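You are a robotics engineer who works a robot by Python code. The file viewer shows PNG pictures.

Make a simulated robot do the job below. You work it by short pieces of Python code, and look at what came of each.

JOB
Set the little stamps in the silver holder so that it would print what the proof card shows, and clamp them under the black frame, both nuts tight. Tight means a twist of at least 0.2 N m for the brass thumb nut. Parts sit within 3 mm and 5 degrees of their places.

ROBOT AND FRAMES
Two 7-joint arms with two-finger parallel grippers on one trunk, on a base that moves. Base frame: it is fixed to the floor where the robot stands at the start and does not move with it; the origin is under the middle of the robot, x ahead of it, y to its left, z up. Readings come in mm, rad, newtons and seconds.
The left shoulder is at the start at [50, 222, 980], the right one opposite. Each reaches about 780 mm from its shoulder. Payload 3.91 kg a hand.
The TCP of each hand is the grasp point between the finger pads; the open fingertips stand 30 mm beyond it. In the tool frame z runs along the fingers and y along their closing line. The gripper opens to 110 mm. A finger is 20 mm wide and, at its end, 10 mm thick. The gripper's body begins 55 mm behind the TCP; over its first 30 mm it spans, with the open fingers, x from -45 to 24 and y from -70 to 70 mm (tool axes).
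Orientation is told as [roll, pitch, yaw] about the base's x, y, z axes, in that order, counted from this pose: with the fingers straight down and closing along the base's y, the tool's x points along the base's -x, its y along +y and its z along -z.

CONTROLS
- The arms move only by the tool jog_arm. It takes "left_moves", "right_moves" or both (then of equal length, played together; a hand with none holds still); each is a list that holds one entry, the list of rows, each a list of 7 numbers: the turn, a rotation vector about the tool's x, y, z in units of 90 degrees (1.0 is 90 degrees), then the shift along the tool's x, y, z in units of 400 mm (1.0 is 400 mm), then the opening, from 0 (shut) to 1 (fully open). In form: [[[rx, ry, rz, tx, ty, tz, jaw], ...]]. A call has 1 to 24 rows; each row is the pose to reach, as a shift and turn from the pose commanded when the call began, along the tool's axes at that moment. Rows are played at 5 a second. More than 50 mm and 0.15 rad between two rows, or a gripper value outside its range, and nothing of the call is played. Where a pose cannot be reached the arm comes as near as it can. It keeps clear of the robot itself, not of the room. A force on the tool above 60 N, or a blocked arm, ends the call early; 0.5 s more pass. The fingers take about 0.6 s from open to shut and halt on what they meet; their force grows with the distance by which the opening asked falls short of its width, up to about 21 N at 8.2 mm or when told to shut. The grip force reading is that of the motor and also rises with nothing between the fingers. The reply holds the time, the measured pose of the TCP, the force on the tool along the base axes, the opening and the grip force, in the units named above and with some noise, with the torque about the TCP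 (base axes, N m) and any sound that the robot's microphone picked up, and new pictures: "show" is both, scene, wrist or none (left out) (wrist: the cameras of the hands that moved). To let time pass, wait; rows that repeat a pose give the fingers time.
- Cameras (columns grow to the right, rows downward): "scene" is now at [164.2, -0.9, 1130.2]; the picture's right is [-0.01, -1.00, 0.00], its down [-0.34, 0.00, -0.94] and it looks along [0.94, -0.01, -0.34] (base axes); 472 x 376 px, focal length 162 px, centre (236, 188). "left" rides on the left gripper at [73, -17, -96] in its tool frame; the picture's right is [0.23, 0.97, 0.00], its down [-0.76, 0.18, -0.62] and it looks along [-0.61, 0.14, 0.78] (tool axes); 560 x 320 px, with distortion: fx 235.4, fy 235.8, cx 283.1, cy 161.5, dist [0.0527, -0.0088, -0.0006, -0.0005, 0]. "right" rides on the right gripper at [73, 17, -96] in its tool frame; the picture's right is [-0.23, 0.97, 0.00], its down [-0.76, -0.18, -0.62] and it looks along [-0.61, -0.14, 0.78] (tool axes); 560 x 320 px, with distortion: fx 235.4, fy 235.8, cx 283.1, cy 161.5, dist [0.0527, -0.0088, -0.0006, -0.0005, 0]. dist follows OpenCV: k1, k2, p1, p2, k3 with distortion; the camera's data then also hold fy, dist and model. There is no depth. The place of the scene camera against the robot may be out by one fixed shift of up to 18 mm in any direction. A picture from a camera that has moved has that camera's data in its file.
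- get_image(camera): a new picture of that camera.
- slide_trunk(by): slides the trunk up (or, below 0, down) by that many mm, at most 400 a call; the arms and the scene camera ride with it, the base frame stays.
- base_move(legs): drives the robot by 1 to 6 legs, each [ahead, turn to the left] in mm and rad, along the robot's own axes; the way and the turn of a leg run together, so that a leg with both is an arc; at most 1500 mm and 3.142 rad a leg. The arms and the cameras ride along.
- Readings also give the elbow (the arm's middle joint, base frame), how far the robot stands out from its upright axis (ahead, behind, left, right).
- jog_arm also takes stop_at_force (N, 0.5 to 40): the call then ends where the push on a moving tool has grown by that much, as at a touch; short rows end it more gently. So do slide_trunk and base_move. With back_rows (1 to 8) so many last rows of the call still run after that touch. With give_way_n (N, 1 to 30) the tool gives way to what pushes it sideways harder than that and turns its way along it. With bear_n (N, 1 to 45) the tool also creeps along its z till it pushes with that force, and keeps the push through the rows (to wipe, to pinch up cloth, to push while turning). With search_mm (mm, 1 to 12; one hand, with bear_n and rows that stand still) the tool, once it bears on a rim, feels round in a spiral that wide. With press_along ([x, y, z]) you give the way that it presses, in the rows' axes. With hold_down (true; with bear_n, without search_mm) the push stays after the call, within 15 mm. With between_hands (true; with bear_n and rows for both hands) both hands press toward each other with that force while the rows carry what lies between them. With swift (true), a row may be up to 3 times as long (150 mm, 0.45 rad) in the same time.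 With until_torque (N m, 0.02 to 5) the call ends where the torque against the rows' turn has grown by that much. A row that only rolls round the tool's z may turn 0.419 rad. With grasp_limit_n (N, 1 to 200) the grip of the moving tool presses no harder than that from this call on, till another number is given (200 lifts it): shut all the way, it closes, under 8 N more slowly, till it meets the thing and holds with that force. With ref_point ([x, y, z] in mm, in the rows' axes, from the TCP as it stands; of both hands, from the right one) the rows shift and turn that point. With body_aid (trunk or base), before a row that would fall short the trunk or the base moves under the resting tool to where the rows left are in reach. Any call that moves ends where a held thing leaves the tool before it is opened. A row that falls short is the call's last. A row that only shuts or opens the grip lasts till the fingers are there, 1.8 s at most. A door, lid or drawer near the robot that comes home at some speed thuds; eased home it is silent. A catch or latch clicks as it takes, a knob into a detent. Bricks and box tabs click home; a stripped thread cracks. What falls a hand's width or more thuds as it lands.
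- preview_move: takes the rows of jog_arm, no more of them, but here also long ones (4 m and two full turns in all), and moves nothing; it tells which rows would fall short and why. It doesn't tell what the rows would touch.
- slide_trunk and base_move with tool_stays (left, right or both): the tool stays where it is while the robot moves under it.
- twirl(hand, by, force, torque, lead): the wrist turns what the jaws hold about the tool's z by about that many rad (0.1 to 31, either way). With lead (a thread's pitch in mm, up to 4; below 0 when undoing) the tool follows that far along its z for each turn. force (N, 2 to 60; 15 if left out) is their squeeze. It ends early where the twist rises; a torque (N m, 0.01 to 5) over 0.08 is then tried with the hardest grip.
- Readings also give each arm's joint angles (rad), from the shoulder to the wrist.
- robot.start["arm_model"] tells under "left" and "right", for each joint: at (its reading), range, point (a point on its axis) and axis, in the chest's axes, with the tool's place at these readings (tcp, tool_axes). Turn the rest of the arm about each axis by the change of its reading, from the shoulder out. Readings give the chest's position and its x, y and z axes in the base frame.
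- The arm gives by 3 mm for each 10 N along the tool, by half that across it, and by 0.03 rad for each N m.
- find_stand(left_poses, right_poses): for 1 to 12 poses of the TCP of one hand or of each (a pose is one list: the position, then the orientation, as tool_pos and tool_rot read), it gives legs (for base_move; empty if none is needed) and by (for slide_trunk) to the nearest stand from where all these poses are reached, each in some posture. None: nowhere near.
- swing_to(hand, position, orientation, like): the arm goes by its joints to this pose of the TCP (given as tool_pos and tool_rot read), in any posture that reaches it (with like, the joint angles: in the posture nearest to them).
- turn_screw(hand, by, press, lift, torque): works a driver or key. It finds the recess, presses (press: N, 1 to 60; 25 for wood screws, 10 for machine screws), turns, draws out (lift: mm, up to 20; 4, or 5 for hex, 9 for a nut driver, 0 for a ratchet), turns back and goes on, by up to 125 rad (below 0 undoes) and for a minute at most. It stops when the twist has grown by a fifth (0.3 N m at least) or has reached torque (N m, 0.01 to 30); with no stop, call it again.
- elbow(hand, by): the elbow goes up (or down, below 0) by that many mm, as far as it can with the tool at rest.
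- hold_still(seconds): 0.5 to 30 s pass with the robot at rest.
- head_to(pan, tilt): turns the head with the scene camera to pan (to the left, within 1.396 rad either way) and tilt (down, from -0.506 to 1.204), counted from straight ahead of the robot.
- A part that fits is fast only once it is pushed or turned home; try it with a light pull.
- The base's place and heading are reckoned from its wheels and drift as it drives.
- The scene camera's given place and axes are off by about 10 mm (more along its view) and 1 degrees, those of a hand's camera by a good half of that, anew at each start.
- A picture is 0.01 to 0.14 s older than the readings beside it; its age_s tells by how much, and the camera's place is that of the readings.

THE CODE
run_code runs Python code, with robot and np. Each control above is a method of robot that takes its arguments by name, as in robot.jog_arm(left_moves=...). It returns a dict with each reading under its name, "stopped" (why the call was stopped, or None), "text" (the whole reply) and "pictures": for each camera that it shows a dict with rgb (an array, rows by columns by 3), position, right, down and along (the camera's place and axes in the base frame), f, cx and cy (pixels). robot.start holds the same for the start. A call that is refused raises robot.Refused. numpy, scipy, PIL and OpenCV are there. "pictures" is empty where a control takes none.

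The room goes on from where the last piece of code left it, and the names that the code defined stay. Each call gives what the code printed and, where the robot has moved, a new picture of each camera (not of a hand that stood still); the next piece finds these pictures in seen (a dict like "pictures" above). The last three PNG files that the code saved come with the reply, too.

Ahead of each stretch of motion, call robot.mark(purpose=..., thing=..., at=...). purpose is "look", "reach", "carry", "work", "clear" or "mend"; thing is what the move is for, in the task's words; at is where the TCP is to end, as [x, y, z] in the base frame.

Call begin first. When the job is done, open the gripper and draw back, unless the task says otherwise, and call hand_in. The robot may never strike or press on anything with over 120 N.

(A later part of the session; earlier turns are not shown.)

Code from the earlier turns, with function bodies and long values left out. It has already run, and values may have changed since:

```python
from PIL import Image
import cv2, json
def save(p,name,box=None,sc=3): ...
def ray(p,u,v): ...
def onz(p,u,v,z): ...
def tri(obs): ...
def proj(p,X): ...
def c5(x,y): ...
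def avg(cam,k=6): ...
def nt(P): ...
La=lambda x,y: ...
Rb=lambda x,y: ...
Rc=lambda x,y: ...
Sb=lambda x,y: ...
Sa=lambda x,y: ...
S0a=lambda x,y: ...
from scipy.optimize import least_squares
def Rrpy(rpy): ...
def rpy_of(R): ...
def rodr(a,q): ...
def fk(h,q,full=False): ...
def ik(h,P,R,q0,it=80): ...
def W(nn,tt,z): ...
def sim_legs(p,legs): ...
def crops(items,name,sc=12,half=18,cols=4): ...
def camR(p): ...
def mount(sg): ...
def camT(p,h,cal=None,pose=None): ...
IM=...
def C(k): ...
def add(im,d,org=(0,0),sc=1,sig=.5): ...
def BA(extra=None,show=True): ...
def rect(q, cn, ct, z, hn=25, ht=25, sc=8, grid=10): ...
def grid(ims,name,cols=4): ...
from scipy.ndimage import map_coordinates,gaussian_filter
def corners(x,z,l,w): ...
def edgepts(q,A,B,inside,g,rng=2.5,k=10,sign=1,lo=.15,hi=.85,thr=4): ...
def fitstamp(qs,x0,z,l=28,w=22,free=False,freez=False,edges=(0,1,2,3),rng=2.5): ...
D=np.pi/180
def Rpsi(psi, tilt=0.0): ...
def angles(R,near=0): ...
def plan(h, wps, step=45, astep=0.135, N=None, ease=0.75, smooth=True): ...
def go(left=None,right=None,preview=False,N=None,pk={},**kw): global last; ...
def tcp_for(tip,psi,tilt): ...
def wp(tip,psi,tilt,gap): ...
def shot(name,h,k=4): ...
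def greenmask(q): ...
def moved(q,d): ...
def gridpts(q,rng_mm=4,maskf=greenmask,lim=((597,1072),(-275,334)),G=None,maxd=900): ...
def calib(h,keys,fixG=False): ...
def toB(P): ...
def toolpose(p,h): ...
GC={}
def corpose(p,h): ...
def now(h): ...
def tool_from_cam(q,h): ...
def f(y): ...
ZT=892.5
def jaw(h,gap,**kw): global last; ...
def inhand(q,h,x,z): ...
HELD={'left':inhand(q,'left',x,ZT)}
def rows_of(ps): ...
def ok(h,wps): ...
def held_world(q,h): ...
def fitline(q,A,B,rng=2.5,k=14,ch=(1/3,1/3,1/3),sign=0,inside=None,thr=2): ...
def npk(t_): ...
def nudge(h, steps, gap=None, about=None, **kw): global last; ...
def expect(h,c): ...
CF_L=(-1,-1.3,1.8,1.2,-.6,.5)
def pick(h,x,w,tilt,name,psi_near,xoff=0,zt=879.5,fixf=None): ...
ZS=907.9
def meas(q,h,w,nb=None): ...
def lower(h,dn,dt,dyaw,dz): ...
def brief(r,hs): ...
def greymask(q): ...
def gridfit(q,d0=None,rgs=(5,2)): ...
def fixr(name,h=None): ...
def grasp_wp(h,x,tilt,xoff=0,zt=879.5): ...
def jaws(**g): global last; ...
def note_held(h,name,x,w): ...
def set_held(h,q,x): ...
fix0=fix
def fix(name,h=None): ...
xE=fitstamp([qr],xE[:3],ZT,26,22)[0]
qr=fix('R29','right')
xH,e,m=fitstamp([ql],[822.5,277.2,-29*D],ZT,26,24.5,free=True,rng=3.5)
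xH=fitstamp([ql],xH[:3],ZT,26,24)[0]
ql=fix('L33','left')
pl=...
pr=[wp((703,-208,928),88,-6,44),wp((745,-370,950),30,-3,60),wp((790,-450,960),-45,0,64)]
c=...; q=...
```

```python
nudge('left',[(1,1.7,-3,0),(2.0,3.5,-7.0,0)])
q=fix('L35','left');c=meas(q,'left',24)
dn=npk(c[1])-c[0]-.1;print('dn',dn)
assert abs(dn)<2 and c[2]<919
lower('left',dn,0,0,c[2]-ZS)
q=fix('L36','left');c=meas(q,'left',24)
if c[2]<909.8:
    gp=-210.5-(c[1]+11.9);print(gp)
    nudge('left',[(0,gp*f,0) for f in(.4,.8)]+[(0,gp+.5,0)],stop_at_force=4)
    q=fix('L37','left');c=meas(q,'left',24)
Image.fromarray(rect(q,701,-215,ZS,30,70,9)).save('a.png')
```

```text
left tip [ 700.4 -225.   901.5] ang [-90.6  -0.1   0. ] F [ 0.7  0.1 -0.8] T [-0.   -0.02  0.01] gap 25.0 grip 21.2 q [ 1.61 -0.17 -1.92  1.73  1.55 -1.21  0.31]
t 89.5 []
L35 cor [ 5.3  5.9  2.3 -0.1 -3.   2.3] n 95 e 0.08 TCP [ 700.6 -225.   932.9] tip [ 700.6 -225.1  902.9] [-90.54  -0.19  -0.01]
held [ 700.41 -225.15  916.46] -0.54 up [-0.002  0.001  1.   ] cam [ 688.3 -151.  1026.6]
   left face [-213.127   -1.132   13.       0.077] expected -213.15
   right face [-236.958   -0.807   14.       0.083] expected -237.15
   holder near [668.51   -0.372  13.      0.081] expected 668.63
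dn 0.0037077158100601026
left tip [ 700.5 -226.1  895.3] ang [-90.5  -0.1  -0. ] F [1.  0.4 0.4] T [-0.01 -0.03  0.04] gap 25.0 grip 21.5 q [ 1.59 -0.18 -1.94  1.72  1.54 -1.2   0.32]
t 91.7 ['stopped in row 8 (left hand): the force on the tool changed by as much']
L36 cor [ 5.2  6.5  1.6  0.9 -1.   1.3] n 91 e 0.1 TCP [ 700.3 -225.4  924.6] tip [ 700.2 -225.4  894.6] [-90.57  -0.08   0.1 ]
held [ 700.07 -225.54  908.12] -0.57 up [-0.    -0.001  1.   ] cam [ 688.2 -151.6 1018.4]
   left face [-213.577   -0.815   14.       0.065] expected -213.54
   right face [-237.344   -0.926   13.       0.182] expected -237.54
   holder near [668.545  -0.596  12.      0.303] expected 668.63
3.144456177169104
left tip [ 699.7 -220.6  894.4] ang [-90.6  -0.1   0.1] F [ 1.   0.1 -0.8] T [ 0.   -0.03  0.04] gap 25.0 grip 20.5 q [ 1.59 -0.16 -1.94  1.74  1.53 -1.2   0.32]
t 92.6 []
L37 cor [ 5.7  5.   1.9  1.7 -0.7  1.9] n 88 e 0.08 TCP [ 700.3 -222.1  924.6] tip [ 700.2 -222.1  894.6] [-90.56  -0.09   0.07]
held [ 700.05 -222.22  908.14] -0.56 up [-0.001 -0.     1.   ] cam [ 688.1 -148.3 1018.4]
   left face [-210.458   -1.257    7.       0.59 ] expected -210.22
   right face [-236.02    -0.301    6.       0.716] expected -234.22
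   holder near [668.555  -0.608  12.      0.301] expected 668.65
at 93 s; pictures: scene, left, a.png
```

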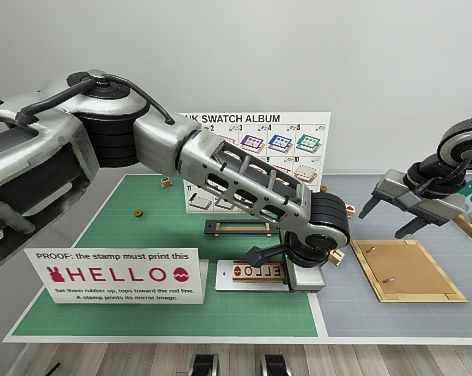

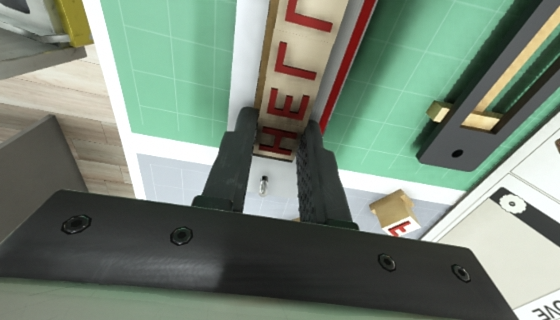

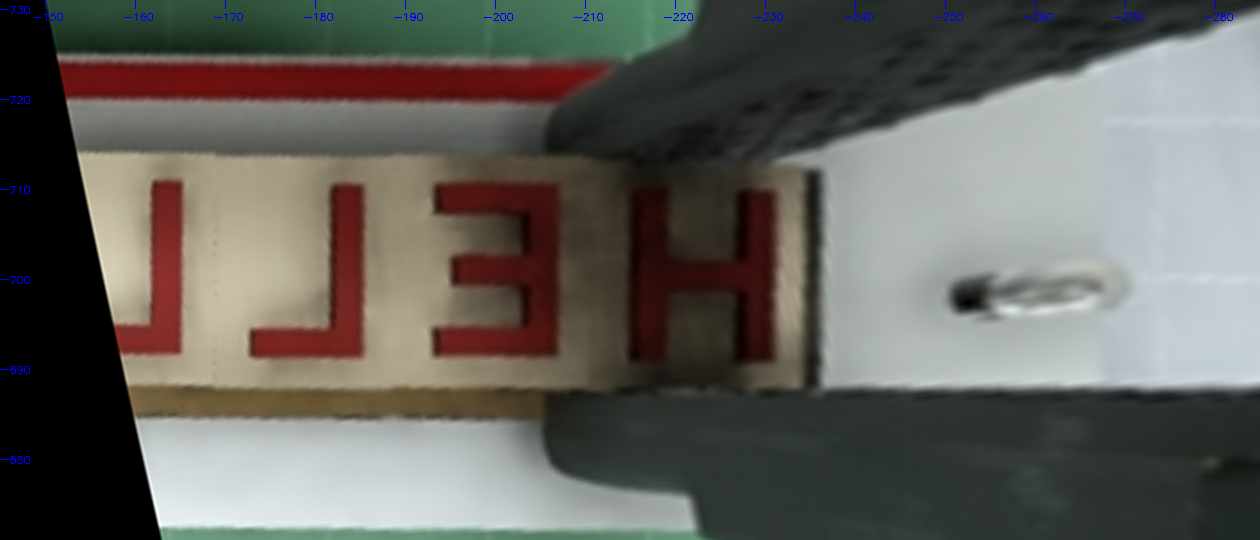

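```python
pl=[wp((701,-222,927),-90,0,44),wp((795,-55,962),-60,0,44),wp((880,150,958),0,0,44),wp((1016,152.5,911),29,0,44)]
robot.mark(purpose='clear',thing='H stamp',at=toB(pl[0]))
jaw('left',44)
robot.mark(purpose='reach',thing='bunny stamp',at=toB(wp((1016,152,879.5),29,0,44)))
pl[-1]=wp((1022,157,911),29,0,44)
go(left=pl);expect('left',CF_L)
q=fix('L38','left');xB,e,m=fitstamp([q],[1016,151.8,119*D],ZT,26,19,free=True,rng=3.5);print(xB,xB[2]/D,e,m)
Image.fromarray(rect(q,1016,152,ZT,sc=12)).save('b.png')
shot('S38','scene');save(IM['S38'][0],'a.png',(195,205,335,305),9)
```

```text
left tip [ 699.5 -222.6  894.6] ang [-90.5  -0.    0.1] F [ 0.3  0.8 -1.3] T [ 0.01 -0.01  0.01] gap 44.0 grip 0.1 q [ 1.59 -0.16 -1.94  1.74  1.53 -1.2   0.32]
t 93.2 []
left tip [1023.   160.   910.7] ang [29.   0.2 -0. ] F [-0.2  0.8 -0.3] T [-0.02 -0.01  0.  ] gap 44.0 grip 0.1 q [ 1.55  0.47 -1.95  0.81  1.83 -1.29  0.81]
t 97.6 []
L38 cor [-1.5  0.5  2.   3.   1.3  0.8] n 186 e 0.11 TCP [1015.9  155.5  940.9] tip [1015.7  155.5  910.9] [28.92  0.27 -0.17]
[1015.889  151.833    2.085  892.5     25.766   18.91 ] 119.4496214326162 0.1 40
at 98 s; pictures: scene, left, b.png, a.png
```

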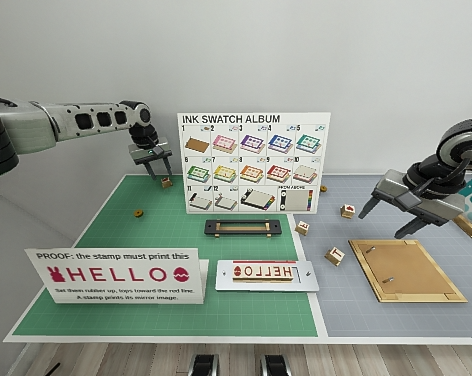

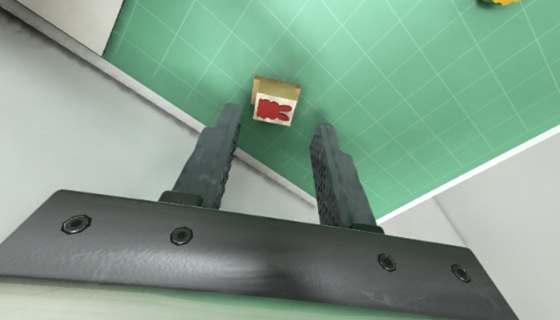

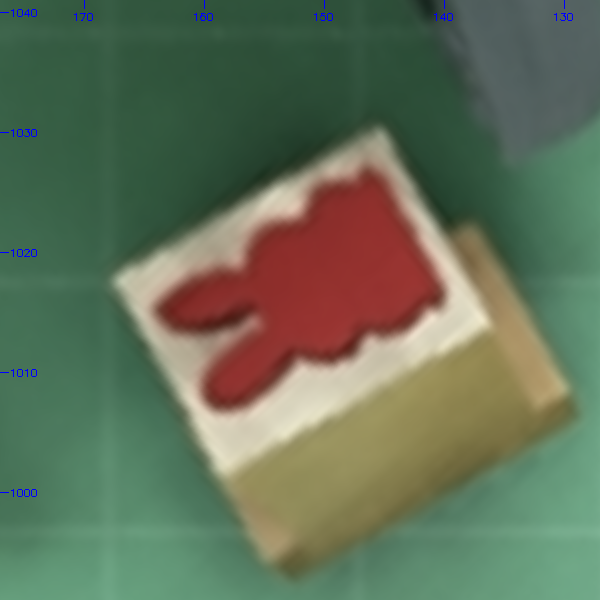

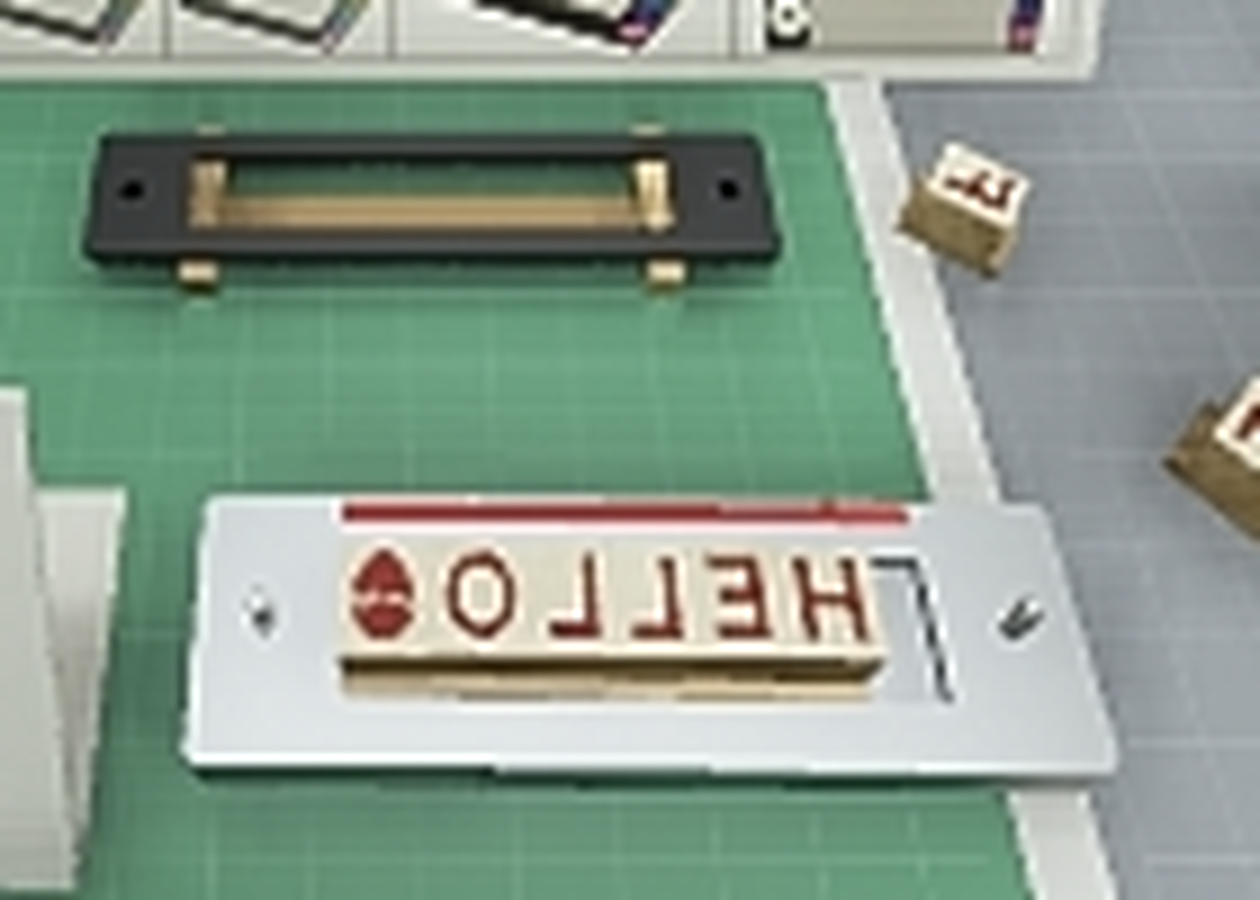

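```python
go(left=[grasp_wp('left',xB,0,-2.5)],pk=dict(step=14))
jaws(left=0)
ql=fix('L39','left');set_held('left',ql,xB)
assert 23<last['left_finger_gap']<27
expect('left',(5.4,5.8,1.6,1,-1.5,1.5))
xo_=HELD['left'][0][0]
pl=[wp((1008,156,928),26,0,0),wp((875,145,960),-5,0,0),wp((790,-100,957),-65,0,0),wp((712,-250-xo_,936),-89,0,0),wp((700.3,-249.5-xo_,908),-90.3,0,0)]
if ok('left',pl+[wp((700.3,-244-xo_,895),-90.3,0,0)]):
    robot.mark(purpose='carry',thing='bunny stamp',at=toB(wp((700.3,-244-xo_,895),-90,0,0)))
    go(left=pl)
    q=fix('L40','left');c=meas(q,'left',19)
    print('H right face',fitline(q,(690,-234.1,ZS),(711,-234.1,ZS)))
    Image.fromarray(rect(q,701,-240,885.4,40,70,10)).save('a.png')
```

```text
left tip [1018.5  150.   881. ] ang [29.3 -0.2  0. ] F [-0.7  0.9  0.3] T [-0.02  0.01 -0.05] gap 44.0 grip 0.1 q [ 1.48  0.43 -1.93  0.73  1.82 -1.24  0.79]
t 99.0 []
left tip [1018.4  149.9  880.7] ang [29.3 -0.2  0. ] F [-0.1  0.2 -0.1] T [0.   0.01 0.  ] gap 25.3 grip 20.7 q [ 1.48  0.43 -1.93  0.73  1.82 -1.24  0.79]
t 99.8 []
L39 cor [0.1 1.3 1.2 1.5 2.5 1.6] n 179 e 0.11 TCP [1019.8  150.7  909.9] tip [1019.9  150.7  879.9] [29.35 -0.13  0.06]
held left [ 2.88  2.93 17.4 ]
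20 every row is in reach
left tip [ 701.9 -253.6  907.5] ang [-89.9  -0.2  -0.1] F [-0.1 -0.4  0. ] T [-0.03 -0.   -0.01] gap 25.3 grip 21.1 q [ 1.6  -0.26 -1.89  1.62  1.58 -1.24  0.3 ]
t 104.3 []
L40 cor [5.  5.2 0.6 1.4 0.5 0. ] n 112 e 0.1 TCP [ 701.5 -254.1  936.6] tip [ 701.5 -254.2  906.6] [-90.    -0.14   0.  ]
held [ 701.27 -251.27  919.16] 0.0 up [-0.001  0.     1.   ] cam [ 688.5 -180.3 1030.3]
   left face [-241.594    1.691   11.       0.398] expected -241.77
   right face [-260.558   -0.225   12.       0.306] expected -260.77
   holder near [668.433  -0.506  14.      0.257] expected 668.45
H right face [-234.156   -0.53    14.       0.06 ]
at 104 s; pictures: scene, left, a.png
```

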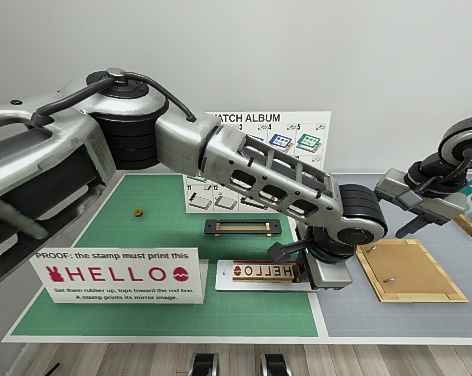

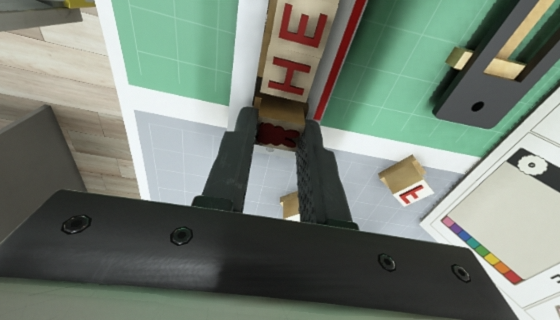

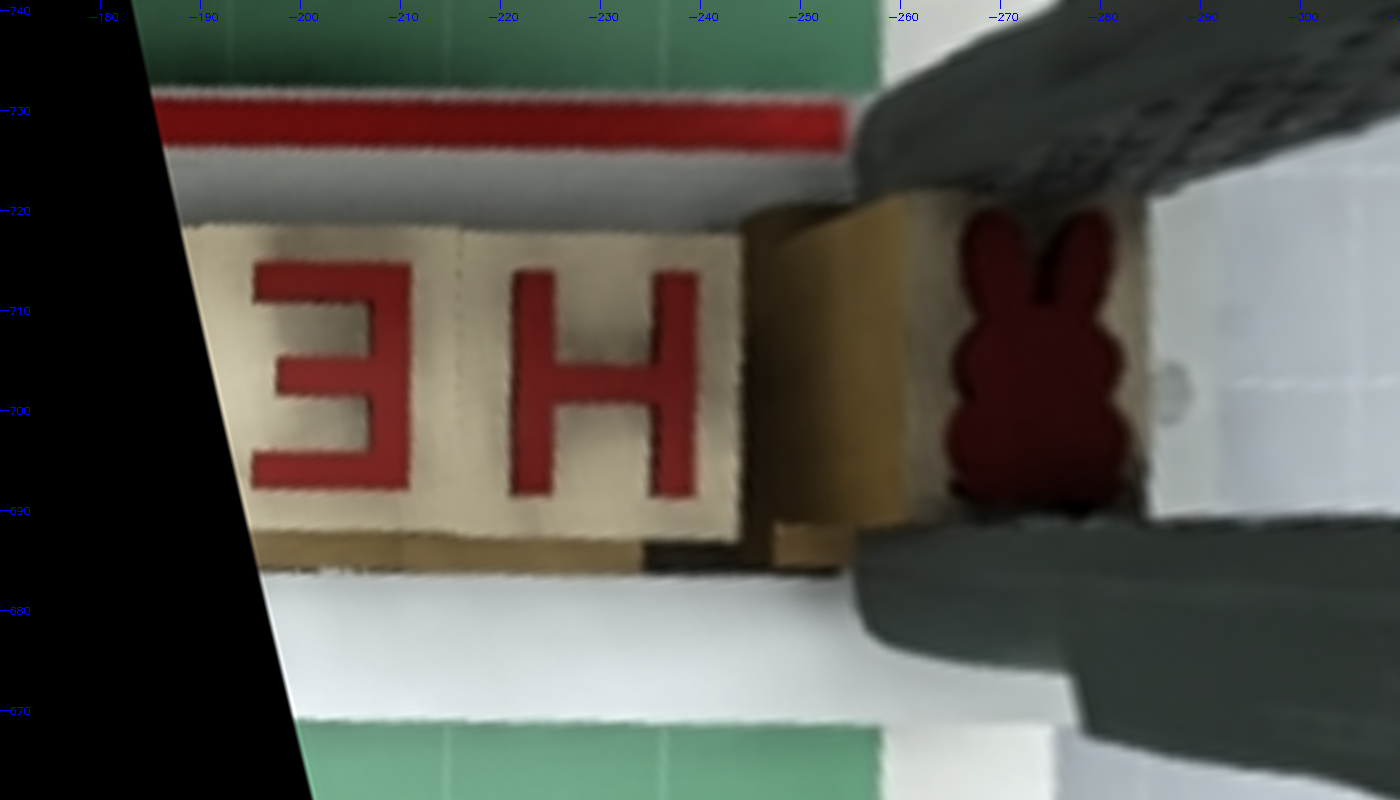

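```python
nudge('left',[(-.4,3,-1.2,-.2),(-.75,5.7,-2.2,-.35),(-.9,7.0,-2.7,-.4)])
q=fix('L41','left');c=meas(q,'left',19)
dn=npk(c[1])-c[0]-.1;dt=-244.0-c[1];print('dn',dn,'dt',dt)
assert abs(dn)<1.5 and abs(dt)<1.5 and c[2]<919
zs=np.arange(1.2,c[2]-ZS+2.6,1.25)
nudge('left',[(dn,dt,0)]+[(dn,dt,-z) for z in zs],stop_at_force=4)
q=fix('L42','left');c=meas(q,'left',19)
Image.fromarray(rect(q,701,-235,ZS,30,60,10)).save('a.png')
```

```text
left tip [ 699.5 -248.   903.3] ang [-90.7  -0.    0.1] F [ 0.6  0.3 -0.2] T [-0.04  0.03 -0.01] gap 25.3 grip 20.6 q [ 1.6  -0.23 -1.9   1.65  1.57 -1.23  0.3 ]
t 105.2 []
L41 cor [ 5.3  6.7  1.9 -0.6 -3.5  2.6] n 98 e 0.11 TCP [ 699.8 -246.5  934.6] tip [ 699.9 -246.6  904.6] [-90.51  -0.14  -0.12]
held [ 699.7  -243.65  917.17] -0.51 up [-0.003  0.     1.   ] cam [ 687.3 -172.6 1028.2]
   left face [-234.189   -0.577   12.       0.334] expected -234.15
   right face [-252.922   -0.982   11.       0.35 ] expected -253.15
   holder near [668.413  -0.362  14.      0.091] expected 668.5
dn 0.5859098577251644 dt -0.35293309989853583
left tip [ 700.  -245.5  895.6] ang [-90.4  -0.1  -0.1] F [-2.3  0.6 -0.4] T [ 0.01  0.06 -0.02] gap 25.3 grip 21.2 q [ 1.58 -0.23 -1.92  1.64  1.56 -1.22  0.3 ]
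t 108.0 ['stopped in row 10 (left hand): the force on the tool changed by as muc']
L42 cor [ 6.1  6.1  2.1 -1.6 -0.3  1.3] n 92 e 0.11 TCP [ 700.8 -246.   925.8] tip [ 700.7 -246.   895.8] [-90.49  -0.17   0.13]
held [ 700.57 -243.13  908.36] -0.49 up [0.001 0.001 1.   ] cam [ 688.7 -172.  1019.5]
   left face [-233.274   -0.063   13.       0.097] expected -233.63
   right face [-252.446   -0.756   11.       0.675] expected -252.63
   holder near [668.571  -0.552  13.      0.221] expected 668.51
at 108 s; pictures: scene, left, a.png
```

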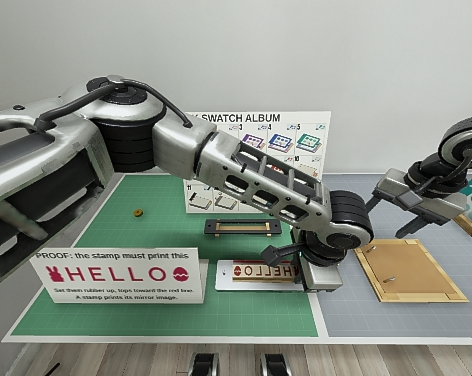

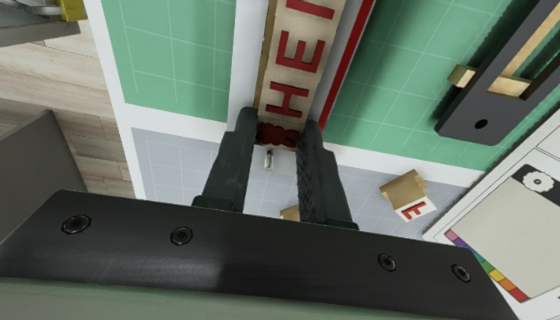

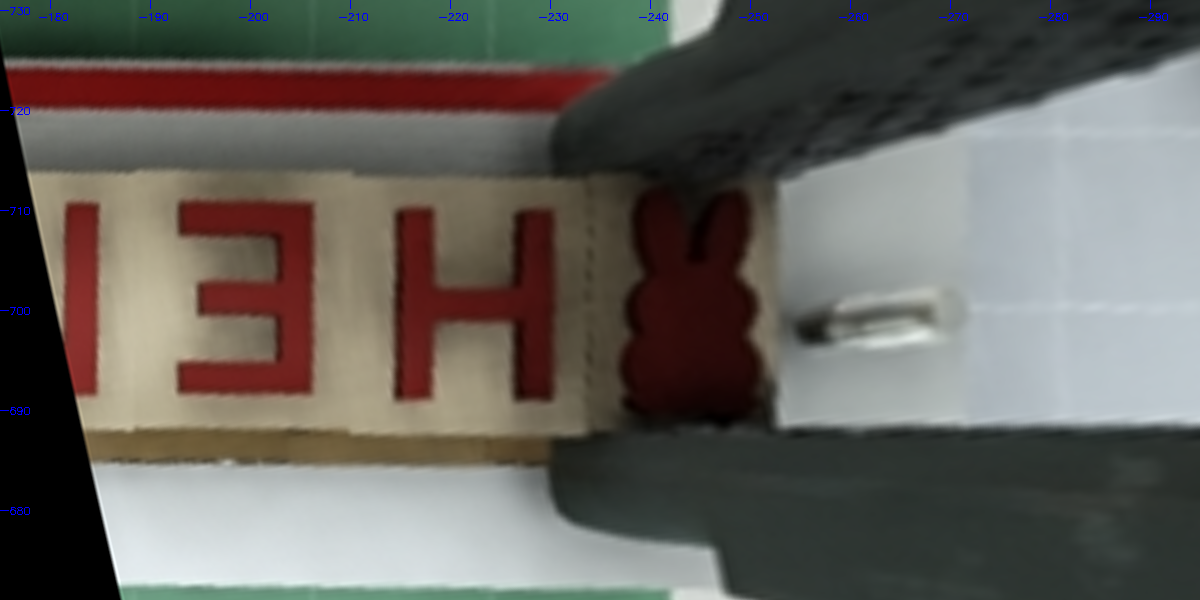

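```python
def fitcircle(qs,X0,r0,sign=-1,ch=(1/3,1/3,1/3),rng=3,freez=True,angs=None,thr=1):
    x=np.r_[X0,r0].astype(float);an=np.arange(0,360,12)*D if angs is None else np.array(angs)*D;U=np.c_[np.cos(an),np.sin(an),0*an]
    for it in range(4):
        ob=[]
        for q in qs:
            g=np.asarray(q['rgb'],float)@np.array(ch);uv=proj(q,x[:3]+x[3]*U);tg=proj(q,x[:3]+x[3]*(U+.01*np.c_[-U[:,1],U[:,0],0*an]))-uv;m=np.c_[-tg[:,1],tg[:,0]];m/=np.linalg.norm(m,axis=1)[:,None]
            m*=np.sign(((proj(q,x[:3])-uv)*m).sum(1))[:,None];R_=rng if it<2 else 1.8;ss=np.arange(-R_,R_,.05)
            for u,c,mm in zip(U,uv,m):
                if not(3<c[0]<g.shape[1]-4 and 3<c[1]<g.shape[0]-4): continue
                gr=sign*np.gradient(map_coordinates(g,[c[1]+ss*mm[1],c[0]+ss*mm[0]],order=3,prefilter=False),ss);i=gr.argmax()
                if 0<i<len(ss)-1 and gr[i]>thr: ob.append((q,u,c+ss[i]*mm,mm))
        so=least_squares(lambda y:np.r_[[(proj(q,y[:3]+y[3]*u)[0]-c)@m for q,u,c,m in ob],(y[2]-X0[2])*(.001 if freez else 100)],x,loss='soft_l1',f_scale=.2);x=so.x
    return x,round(float(np.std(so.fun)),2),len(ob)
hl=fitcircle([GC[k] for k in('L9','L10','L13')],(830.5,-30.7,882),3);print('holeL',hl)
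hr=fitcircle([GC[k] for k in('L15','L25','L41','R30','R32','R22')],(831,-224,882),3);print('holeR',hr)
zf=(hl[0][2]+hr[0][2])/2
grid([rect(GC['L9'],831,-128,zf,36,120,6),rect(GC['R22'],831,-128,zf,36,120,6),rect(GC['L25'],831,-128,zf,36,120,6)],'a.png',1)
def at(k,X): return (GC[k],*proj(GC[k],X)[0])
crops([at('L10',(701.5,-81,895)),at('L15',(701.5,-81,895)),at('L13',(701.5,-81,895)),at('R30',(700.2,-274,895)),at('L37',(700.2,-274,895)),at('L42',(700.2,-274,895))],'b.png',sc=12,half=22,cols=3)
```

```text
holeL (array([831.446, -31.336, 880.436,   3.552]), 0.19, 90)
holeR (array([ 831.143, -224.073,  880.567,    3.407]), 0.15, 167)
at 108 s; pictures: a.png, b.png
```

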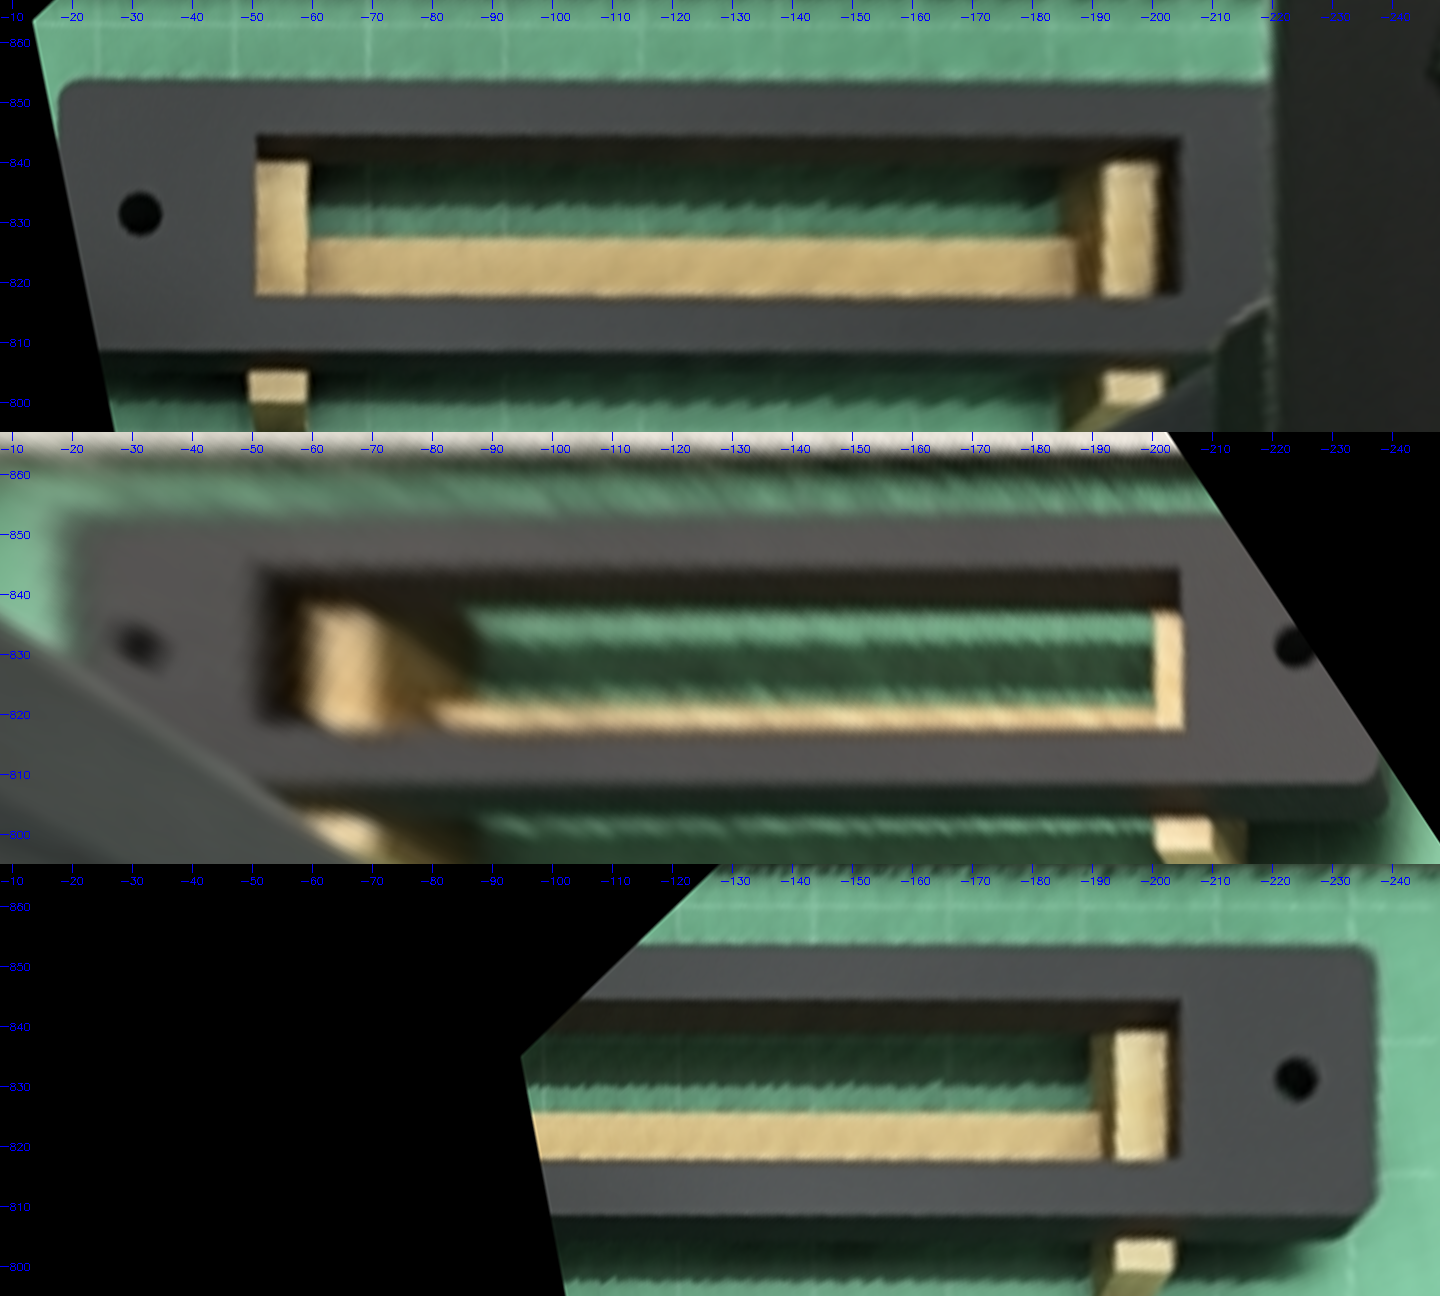

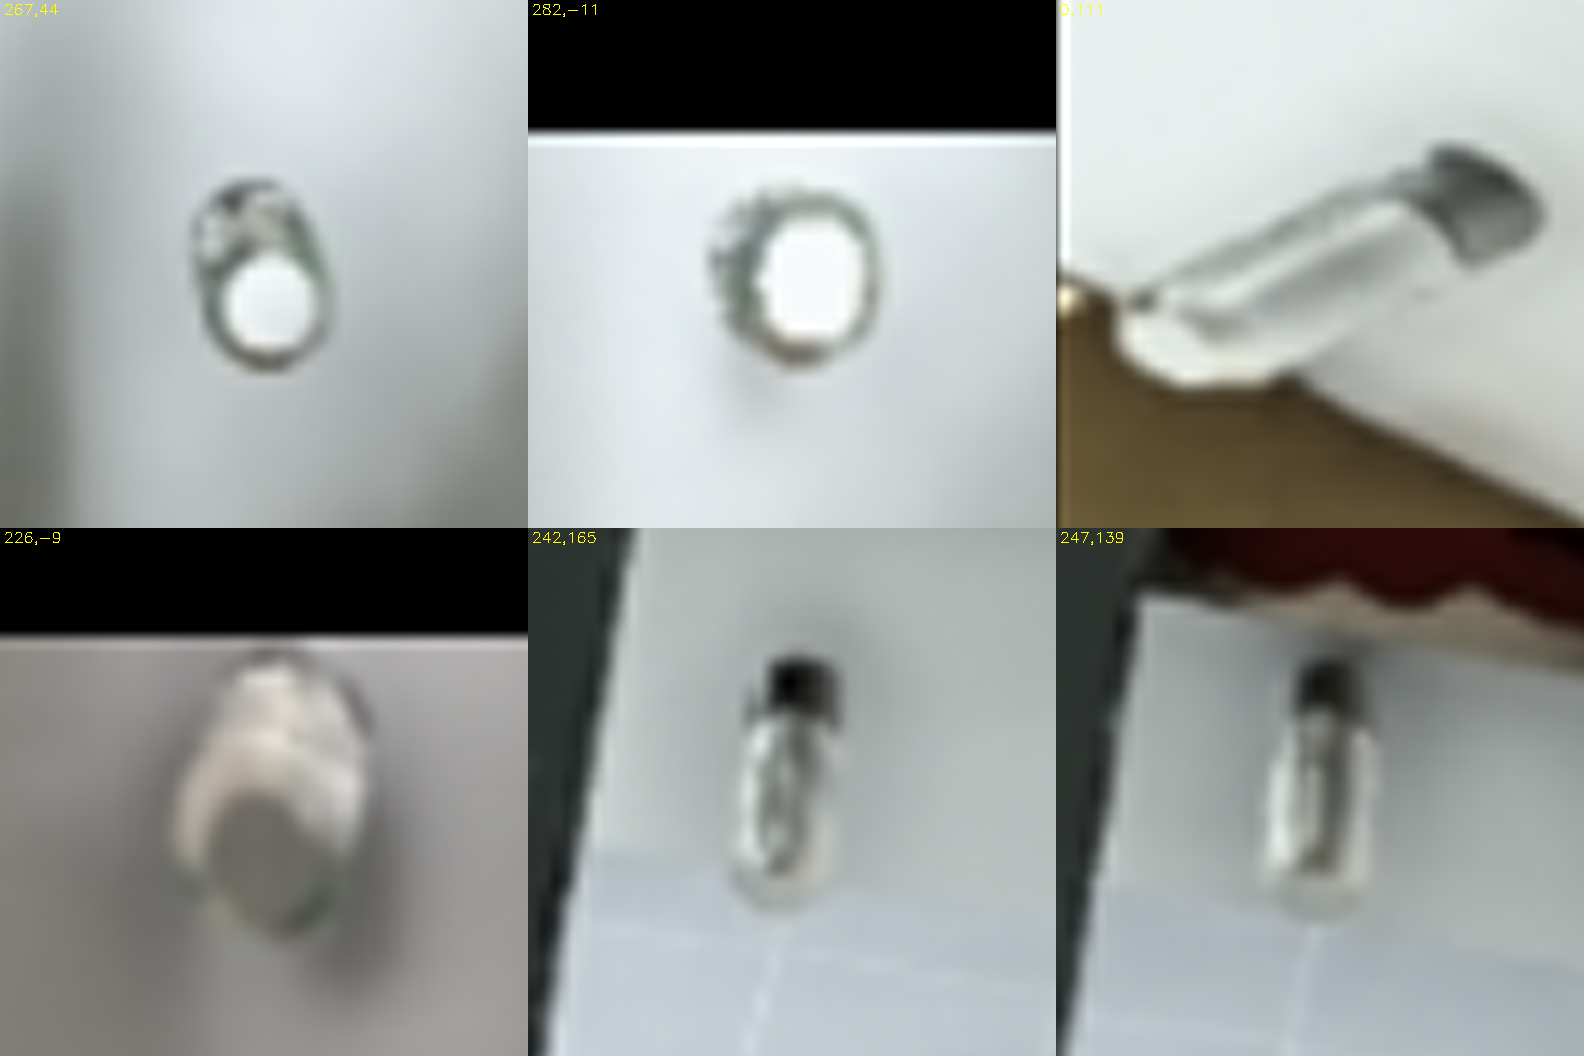

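```python
cp=lambda k,x,y,u0,v0:(GC[k],x/12+u0-.5,y/12+v0-.5)
SL=tri([cp('L10',268,303,267,44),cp('L15',285,276,282,-11),cp('L13',114,350,0,111)]);SR=tri([cp('R30',268,332,226,-9),cp('L37',252,360,242,165),cp('L42',262,367,247,139)]);print(SL,SR)
try:
    qr=fix('R42','right');print('nutR',onz(qr,454.5,159,876),'alb corner',onz(qr,433,57,864))
except Exception as e: print(e)
pl=[wp((701,-246,928),-90,0,44),wp((795,-55,962),-85,0,44),wp((885,205,902),-70,0,46)]
pr=[wp((800,-330,960),-70,0,64),wp((828,-150,930),-90,0,64),wp((831.3,-128,900),-90.1,0,64)]
robot.mark(purpose='clear',thing='bunny stamp',at=toB(pl[0]))
jaw('left',44)
robot.mark(purpose='reach',thing='black frame (left hand on to the left brass thumb nut)',at=toB(wp((831.3,-127.7,875),-90,0,64)))
expect('right',(4,4,3,1,0,4))
go(left=pl,right=pr);expect('left',(1,-1,2.5,0,0,1))
qr=fix('R43','right');ql=fix('L43','left')
Image.fromarray(rect(qr,831,-128,880.5,36,120,6)).save('a.png')
shot('S43','scene');save(IM['S43'][0],'b.png',(150,130,400,310),6)
```

```text
(array([701.301, -81.137, 903.546]), [0.2, 0.2, 0.1]) (array([ 699.994, -273.734,  903.195]), [0.3, 0.1, 0.4])
R42 cor [ 4.8 10.6  2.6 -1.2 -2.2  3.3] n 154 e 0.09 TCP [ 787.5 -446.2  986.5] tip [ 787.5 -446.3  956.5] [-45.23  -0.04   0.25]
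nutR [ 988.863 -420.426  876.   ] alb corner [ 888.352 -363.496  864.   ]
left tip [ 702.6 -244.8  896.4] ang [-90.4  -0.1  -0. ] F [-0.4  0.4 -0.9] T [0.01 0.01 0.03] gap 43.8 grip 0.1 q [ 1.58 -0.23 -1.92  1.64  1.56 -1.22  0.29]
t 108.6 []
left tip [885.8 203.9 901.2] ang [-70.1   0.3   0.1] F [ 0.5  0.4 -0.6] T [-0.01 -0.01  0.  ] gap 47.0 grip 0.1 q [ 1.66  0.99 -2.03  1.64  1.6  -1.2  -0.59]
right tip [ 830.6 -127.7  900.6] ang [-90.1  -0.   -0.2] F [-0.1  0.8 -0.1] T [-0.02  0.02 -0.02] gap 64.7 grip 0.1 q [ 1.63  0.22 -1.97  1.66 -1.54  1.18 -0.14]
t 112.1 []
R43 cor [ 3.4  4.7  4.5 -1.9  0.8  2.6] n 67 e 0.08 TCP [ 829.9 -127.   932.1] tip [ 830.  -127.1  902.1] [-90.2   -0.19  -0.18]
L43 cor [ 1.3 -1.8  2.1 -0.5 -1.4  0.1] n 292 e 0.1 TCP [881.1 195.8 931.3] tip [881.1 196.  901.3] [-70.14   0.31   0.03]
at 112 s; pictures: scene, right, left, a.png, b.png
```

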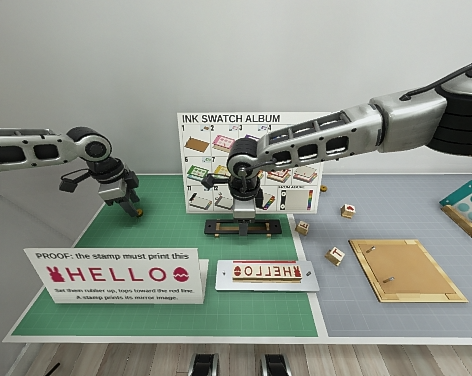

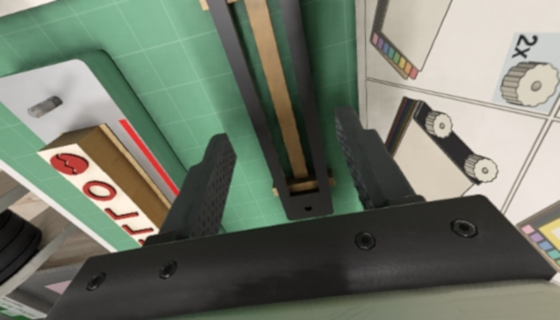

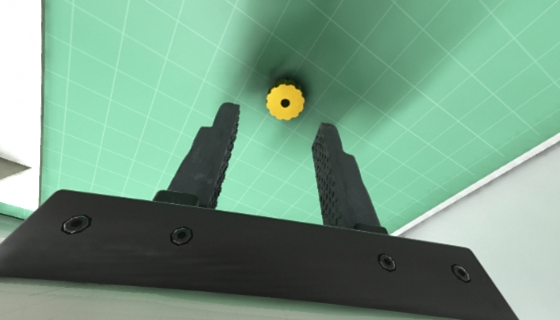

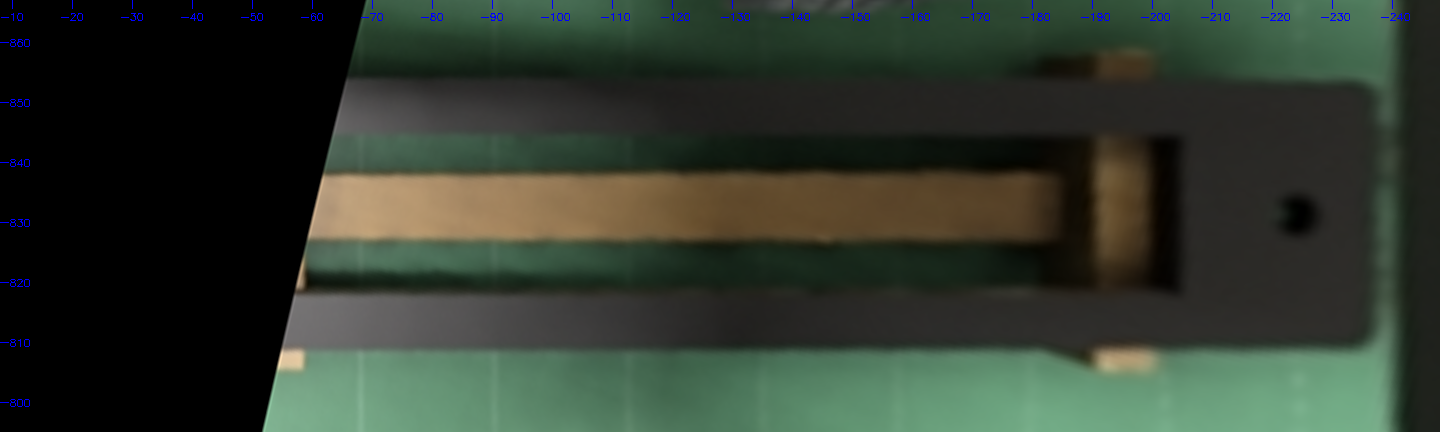

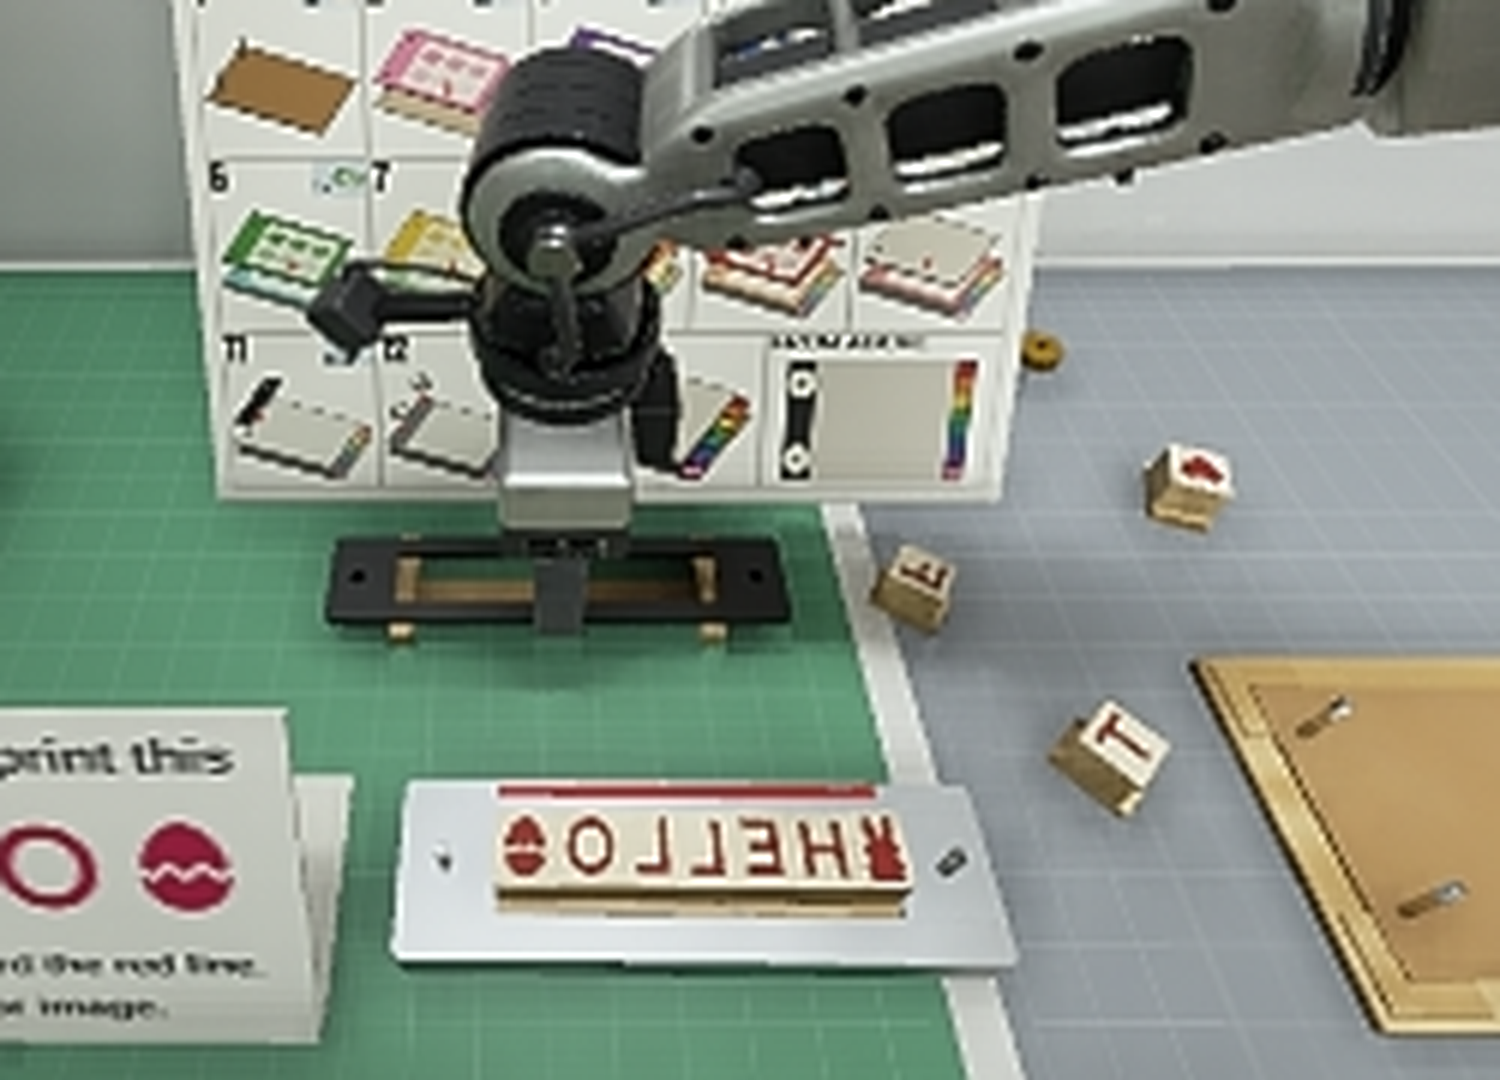

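```python
nl=fitcircle([GC[k] for k in('L6','L7','L30','L43')],(882,202.2,876),3,ch=(.6,.4,0));print(nl)
def draw(q,segs,cen,half=30,sc=10):
    u,v=proj(q,cen)[0];u0=int(u)-half;v0=int(v)-half
    M=np.array([[1/sc,0,u0-.5+.5/sc],[0,1/sc,v0-.5+.5/sc]])
    im=cv2.warpAffine(np.asarray(q['rgb'],np.float32),M,(2*half*sc,)*2,flags=cv2.INTER_CUBIC|cv2.WARP_INVERSE_MAP).clip(0,255)
    im=(255*(im/255)**.7).astype(np.uint8)
    for A,B in segs:
        a,b=((proj(q,[A,B])-[u0,v0]+.5)*sc).astype(int);cv2.line(im,tuple(map(int,a)),tuple(map(int,b)),(255,0,0),1)
    return im
def boxsegs(o,R,lo,hi):
    import itertools
    V={k:o+R@np.array([(lo,hi)[k[i]][i] for i in range(3)],float) for k in itertools.product((0,1),repeat=3)}
    return [(V[a],V[b]) for a in V for b in V if a<b and sum(x!=y for x,y in zip(a,b))==1]
ims=[]
for sk,hk in(('S43','R43'),('S9','L9'),('S43','L43'),('S4','L4')):
    fix0(sk,d0=(6,3,-2,0,0,0));c_=GC[hk];Rc_=np.c_[c_['right'],c_['down'],c_['along']];P,R=tool_from_cam(c_,IM[hk][1])
    ims.append(draw(GC[sk],boxsegs(c_['position'],Rc_,(-12,-12,-22),(12,12,0))+boxsegs(P,R,(-24,-70,-85),(24,70,-55)),(c_['position']+P+[0,0,70])/2,half=38))
grid(ims,'a.png',2)
print('card corner',tri([(GC['S2'],692/3.5-.5,554/3.5+90-.5),(GC['S9'],345/6+140-.5,409/6+180-.5)]),onz(GC['S43'],288/6+150-.5,708/6+130-.5,1002))
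Image.fromarray(rect(GC['L43'],882,202,nl[0][2],sc=12)).save('b.png')
```

```text
(array([882.273, 202.111, 876.742,   2.954]), 0.11, 120)
S43 cor [ 4.9  2.7 -2.2  1.1  0.4  4. ] n 552 e 0.16 TCP [ 571.3 -119.3 1311.2] tip [ 592.2 -119.3 1289.7] [90.05 -0.08 44.12]
S9 cor [ 5.2  2.  -2.4  2.6  1.   4.2] n 417 e 0.18 TCP [ 571.5 -120.2 1312.9] tip [ 592.4 -120.1 1291.3] [89.97 -0.2  44.09]
S43 cor [ 4.9  2.7 -2.2  1.1  0.4  4. ] n 552 e 0.16 TCP [ 571.3 -119.3 1311.2] tip [ 592.2 -119.3 1289.7] [90.05 -0.08 44.12]
S4 cor [ 6.4  2.8 -1.9  0.9  3.8  4. ] n 485 e 0.18 TCP [ 572.8 -119.2 1313.1] tip [ 593.6 -119.2 1291.5] [90.05 -0.07 43.92]
card corner (array([ 674.875,  -60.107, 1088.313]), [0.1, 0.1]) [ 712.337  -38.933 1002.   ]
at 112 s; pictures: a.png, b.png
```

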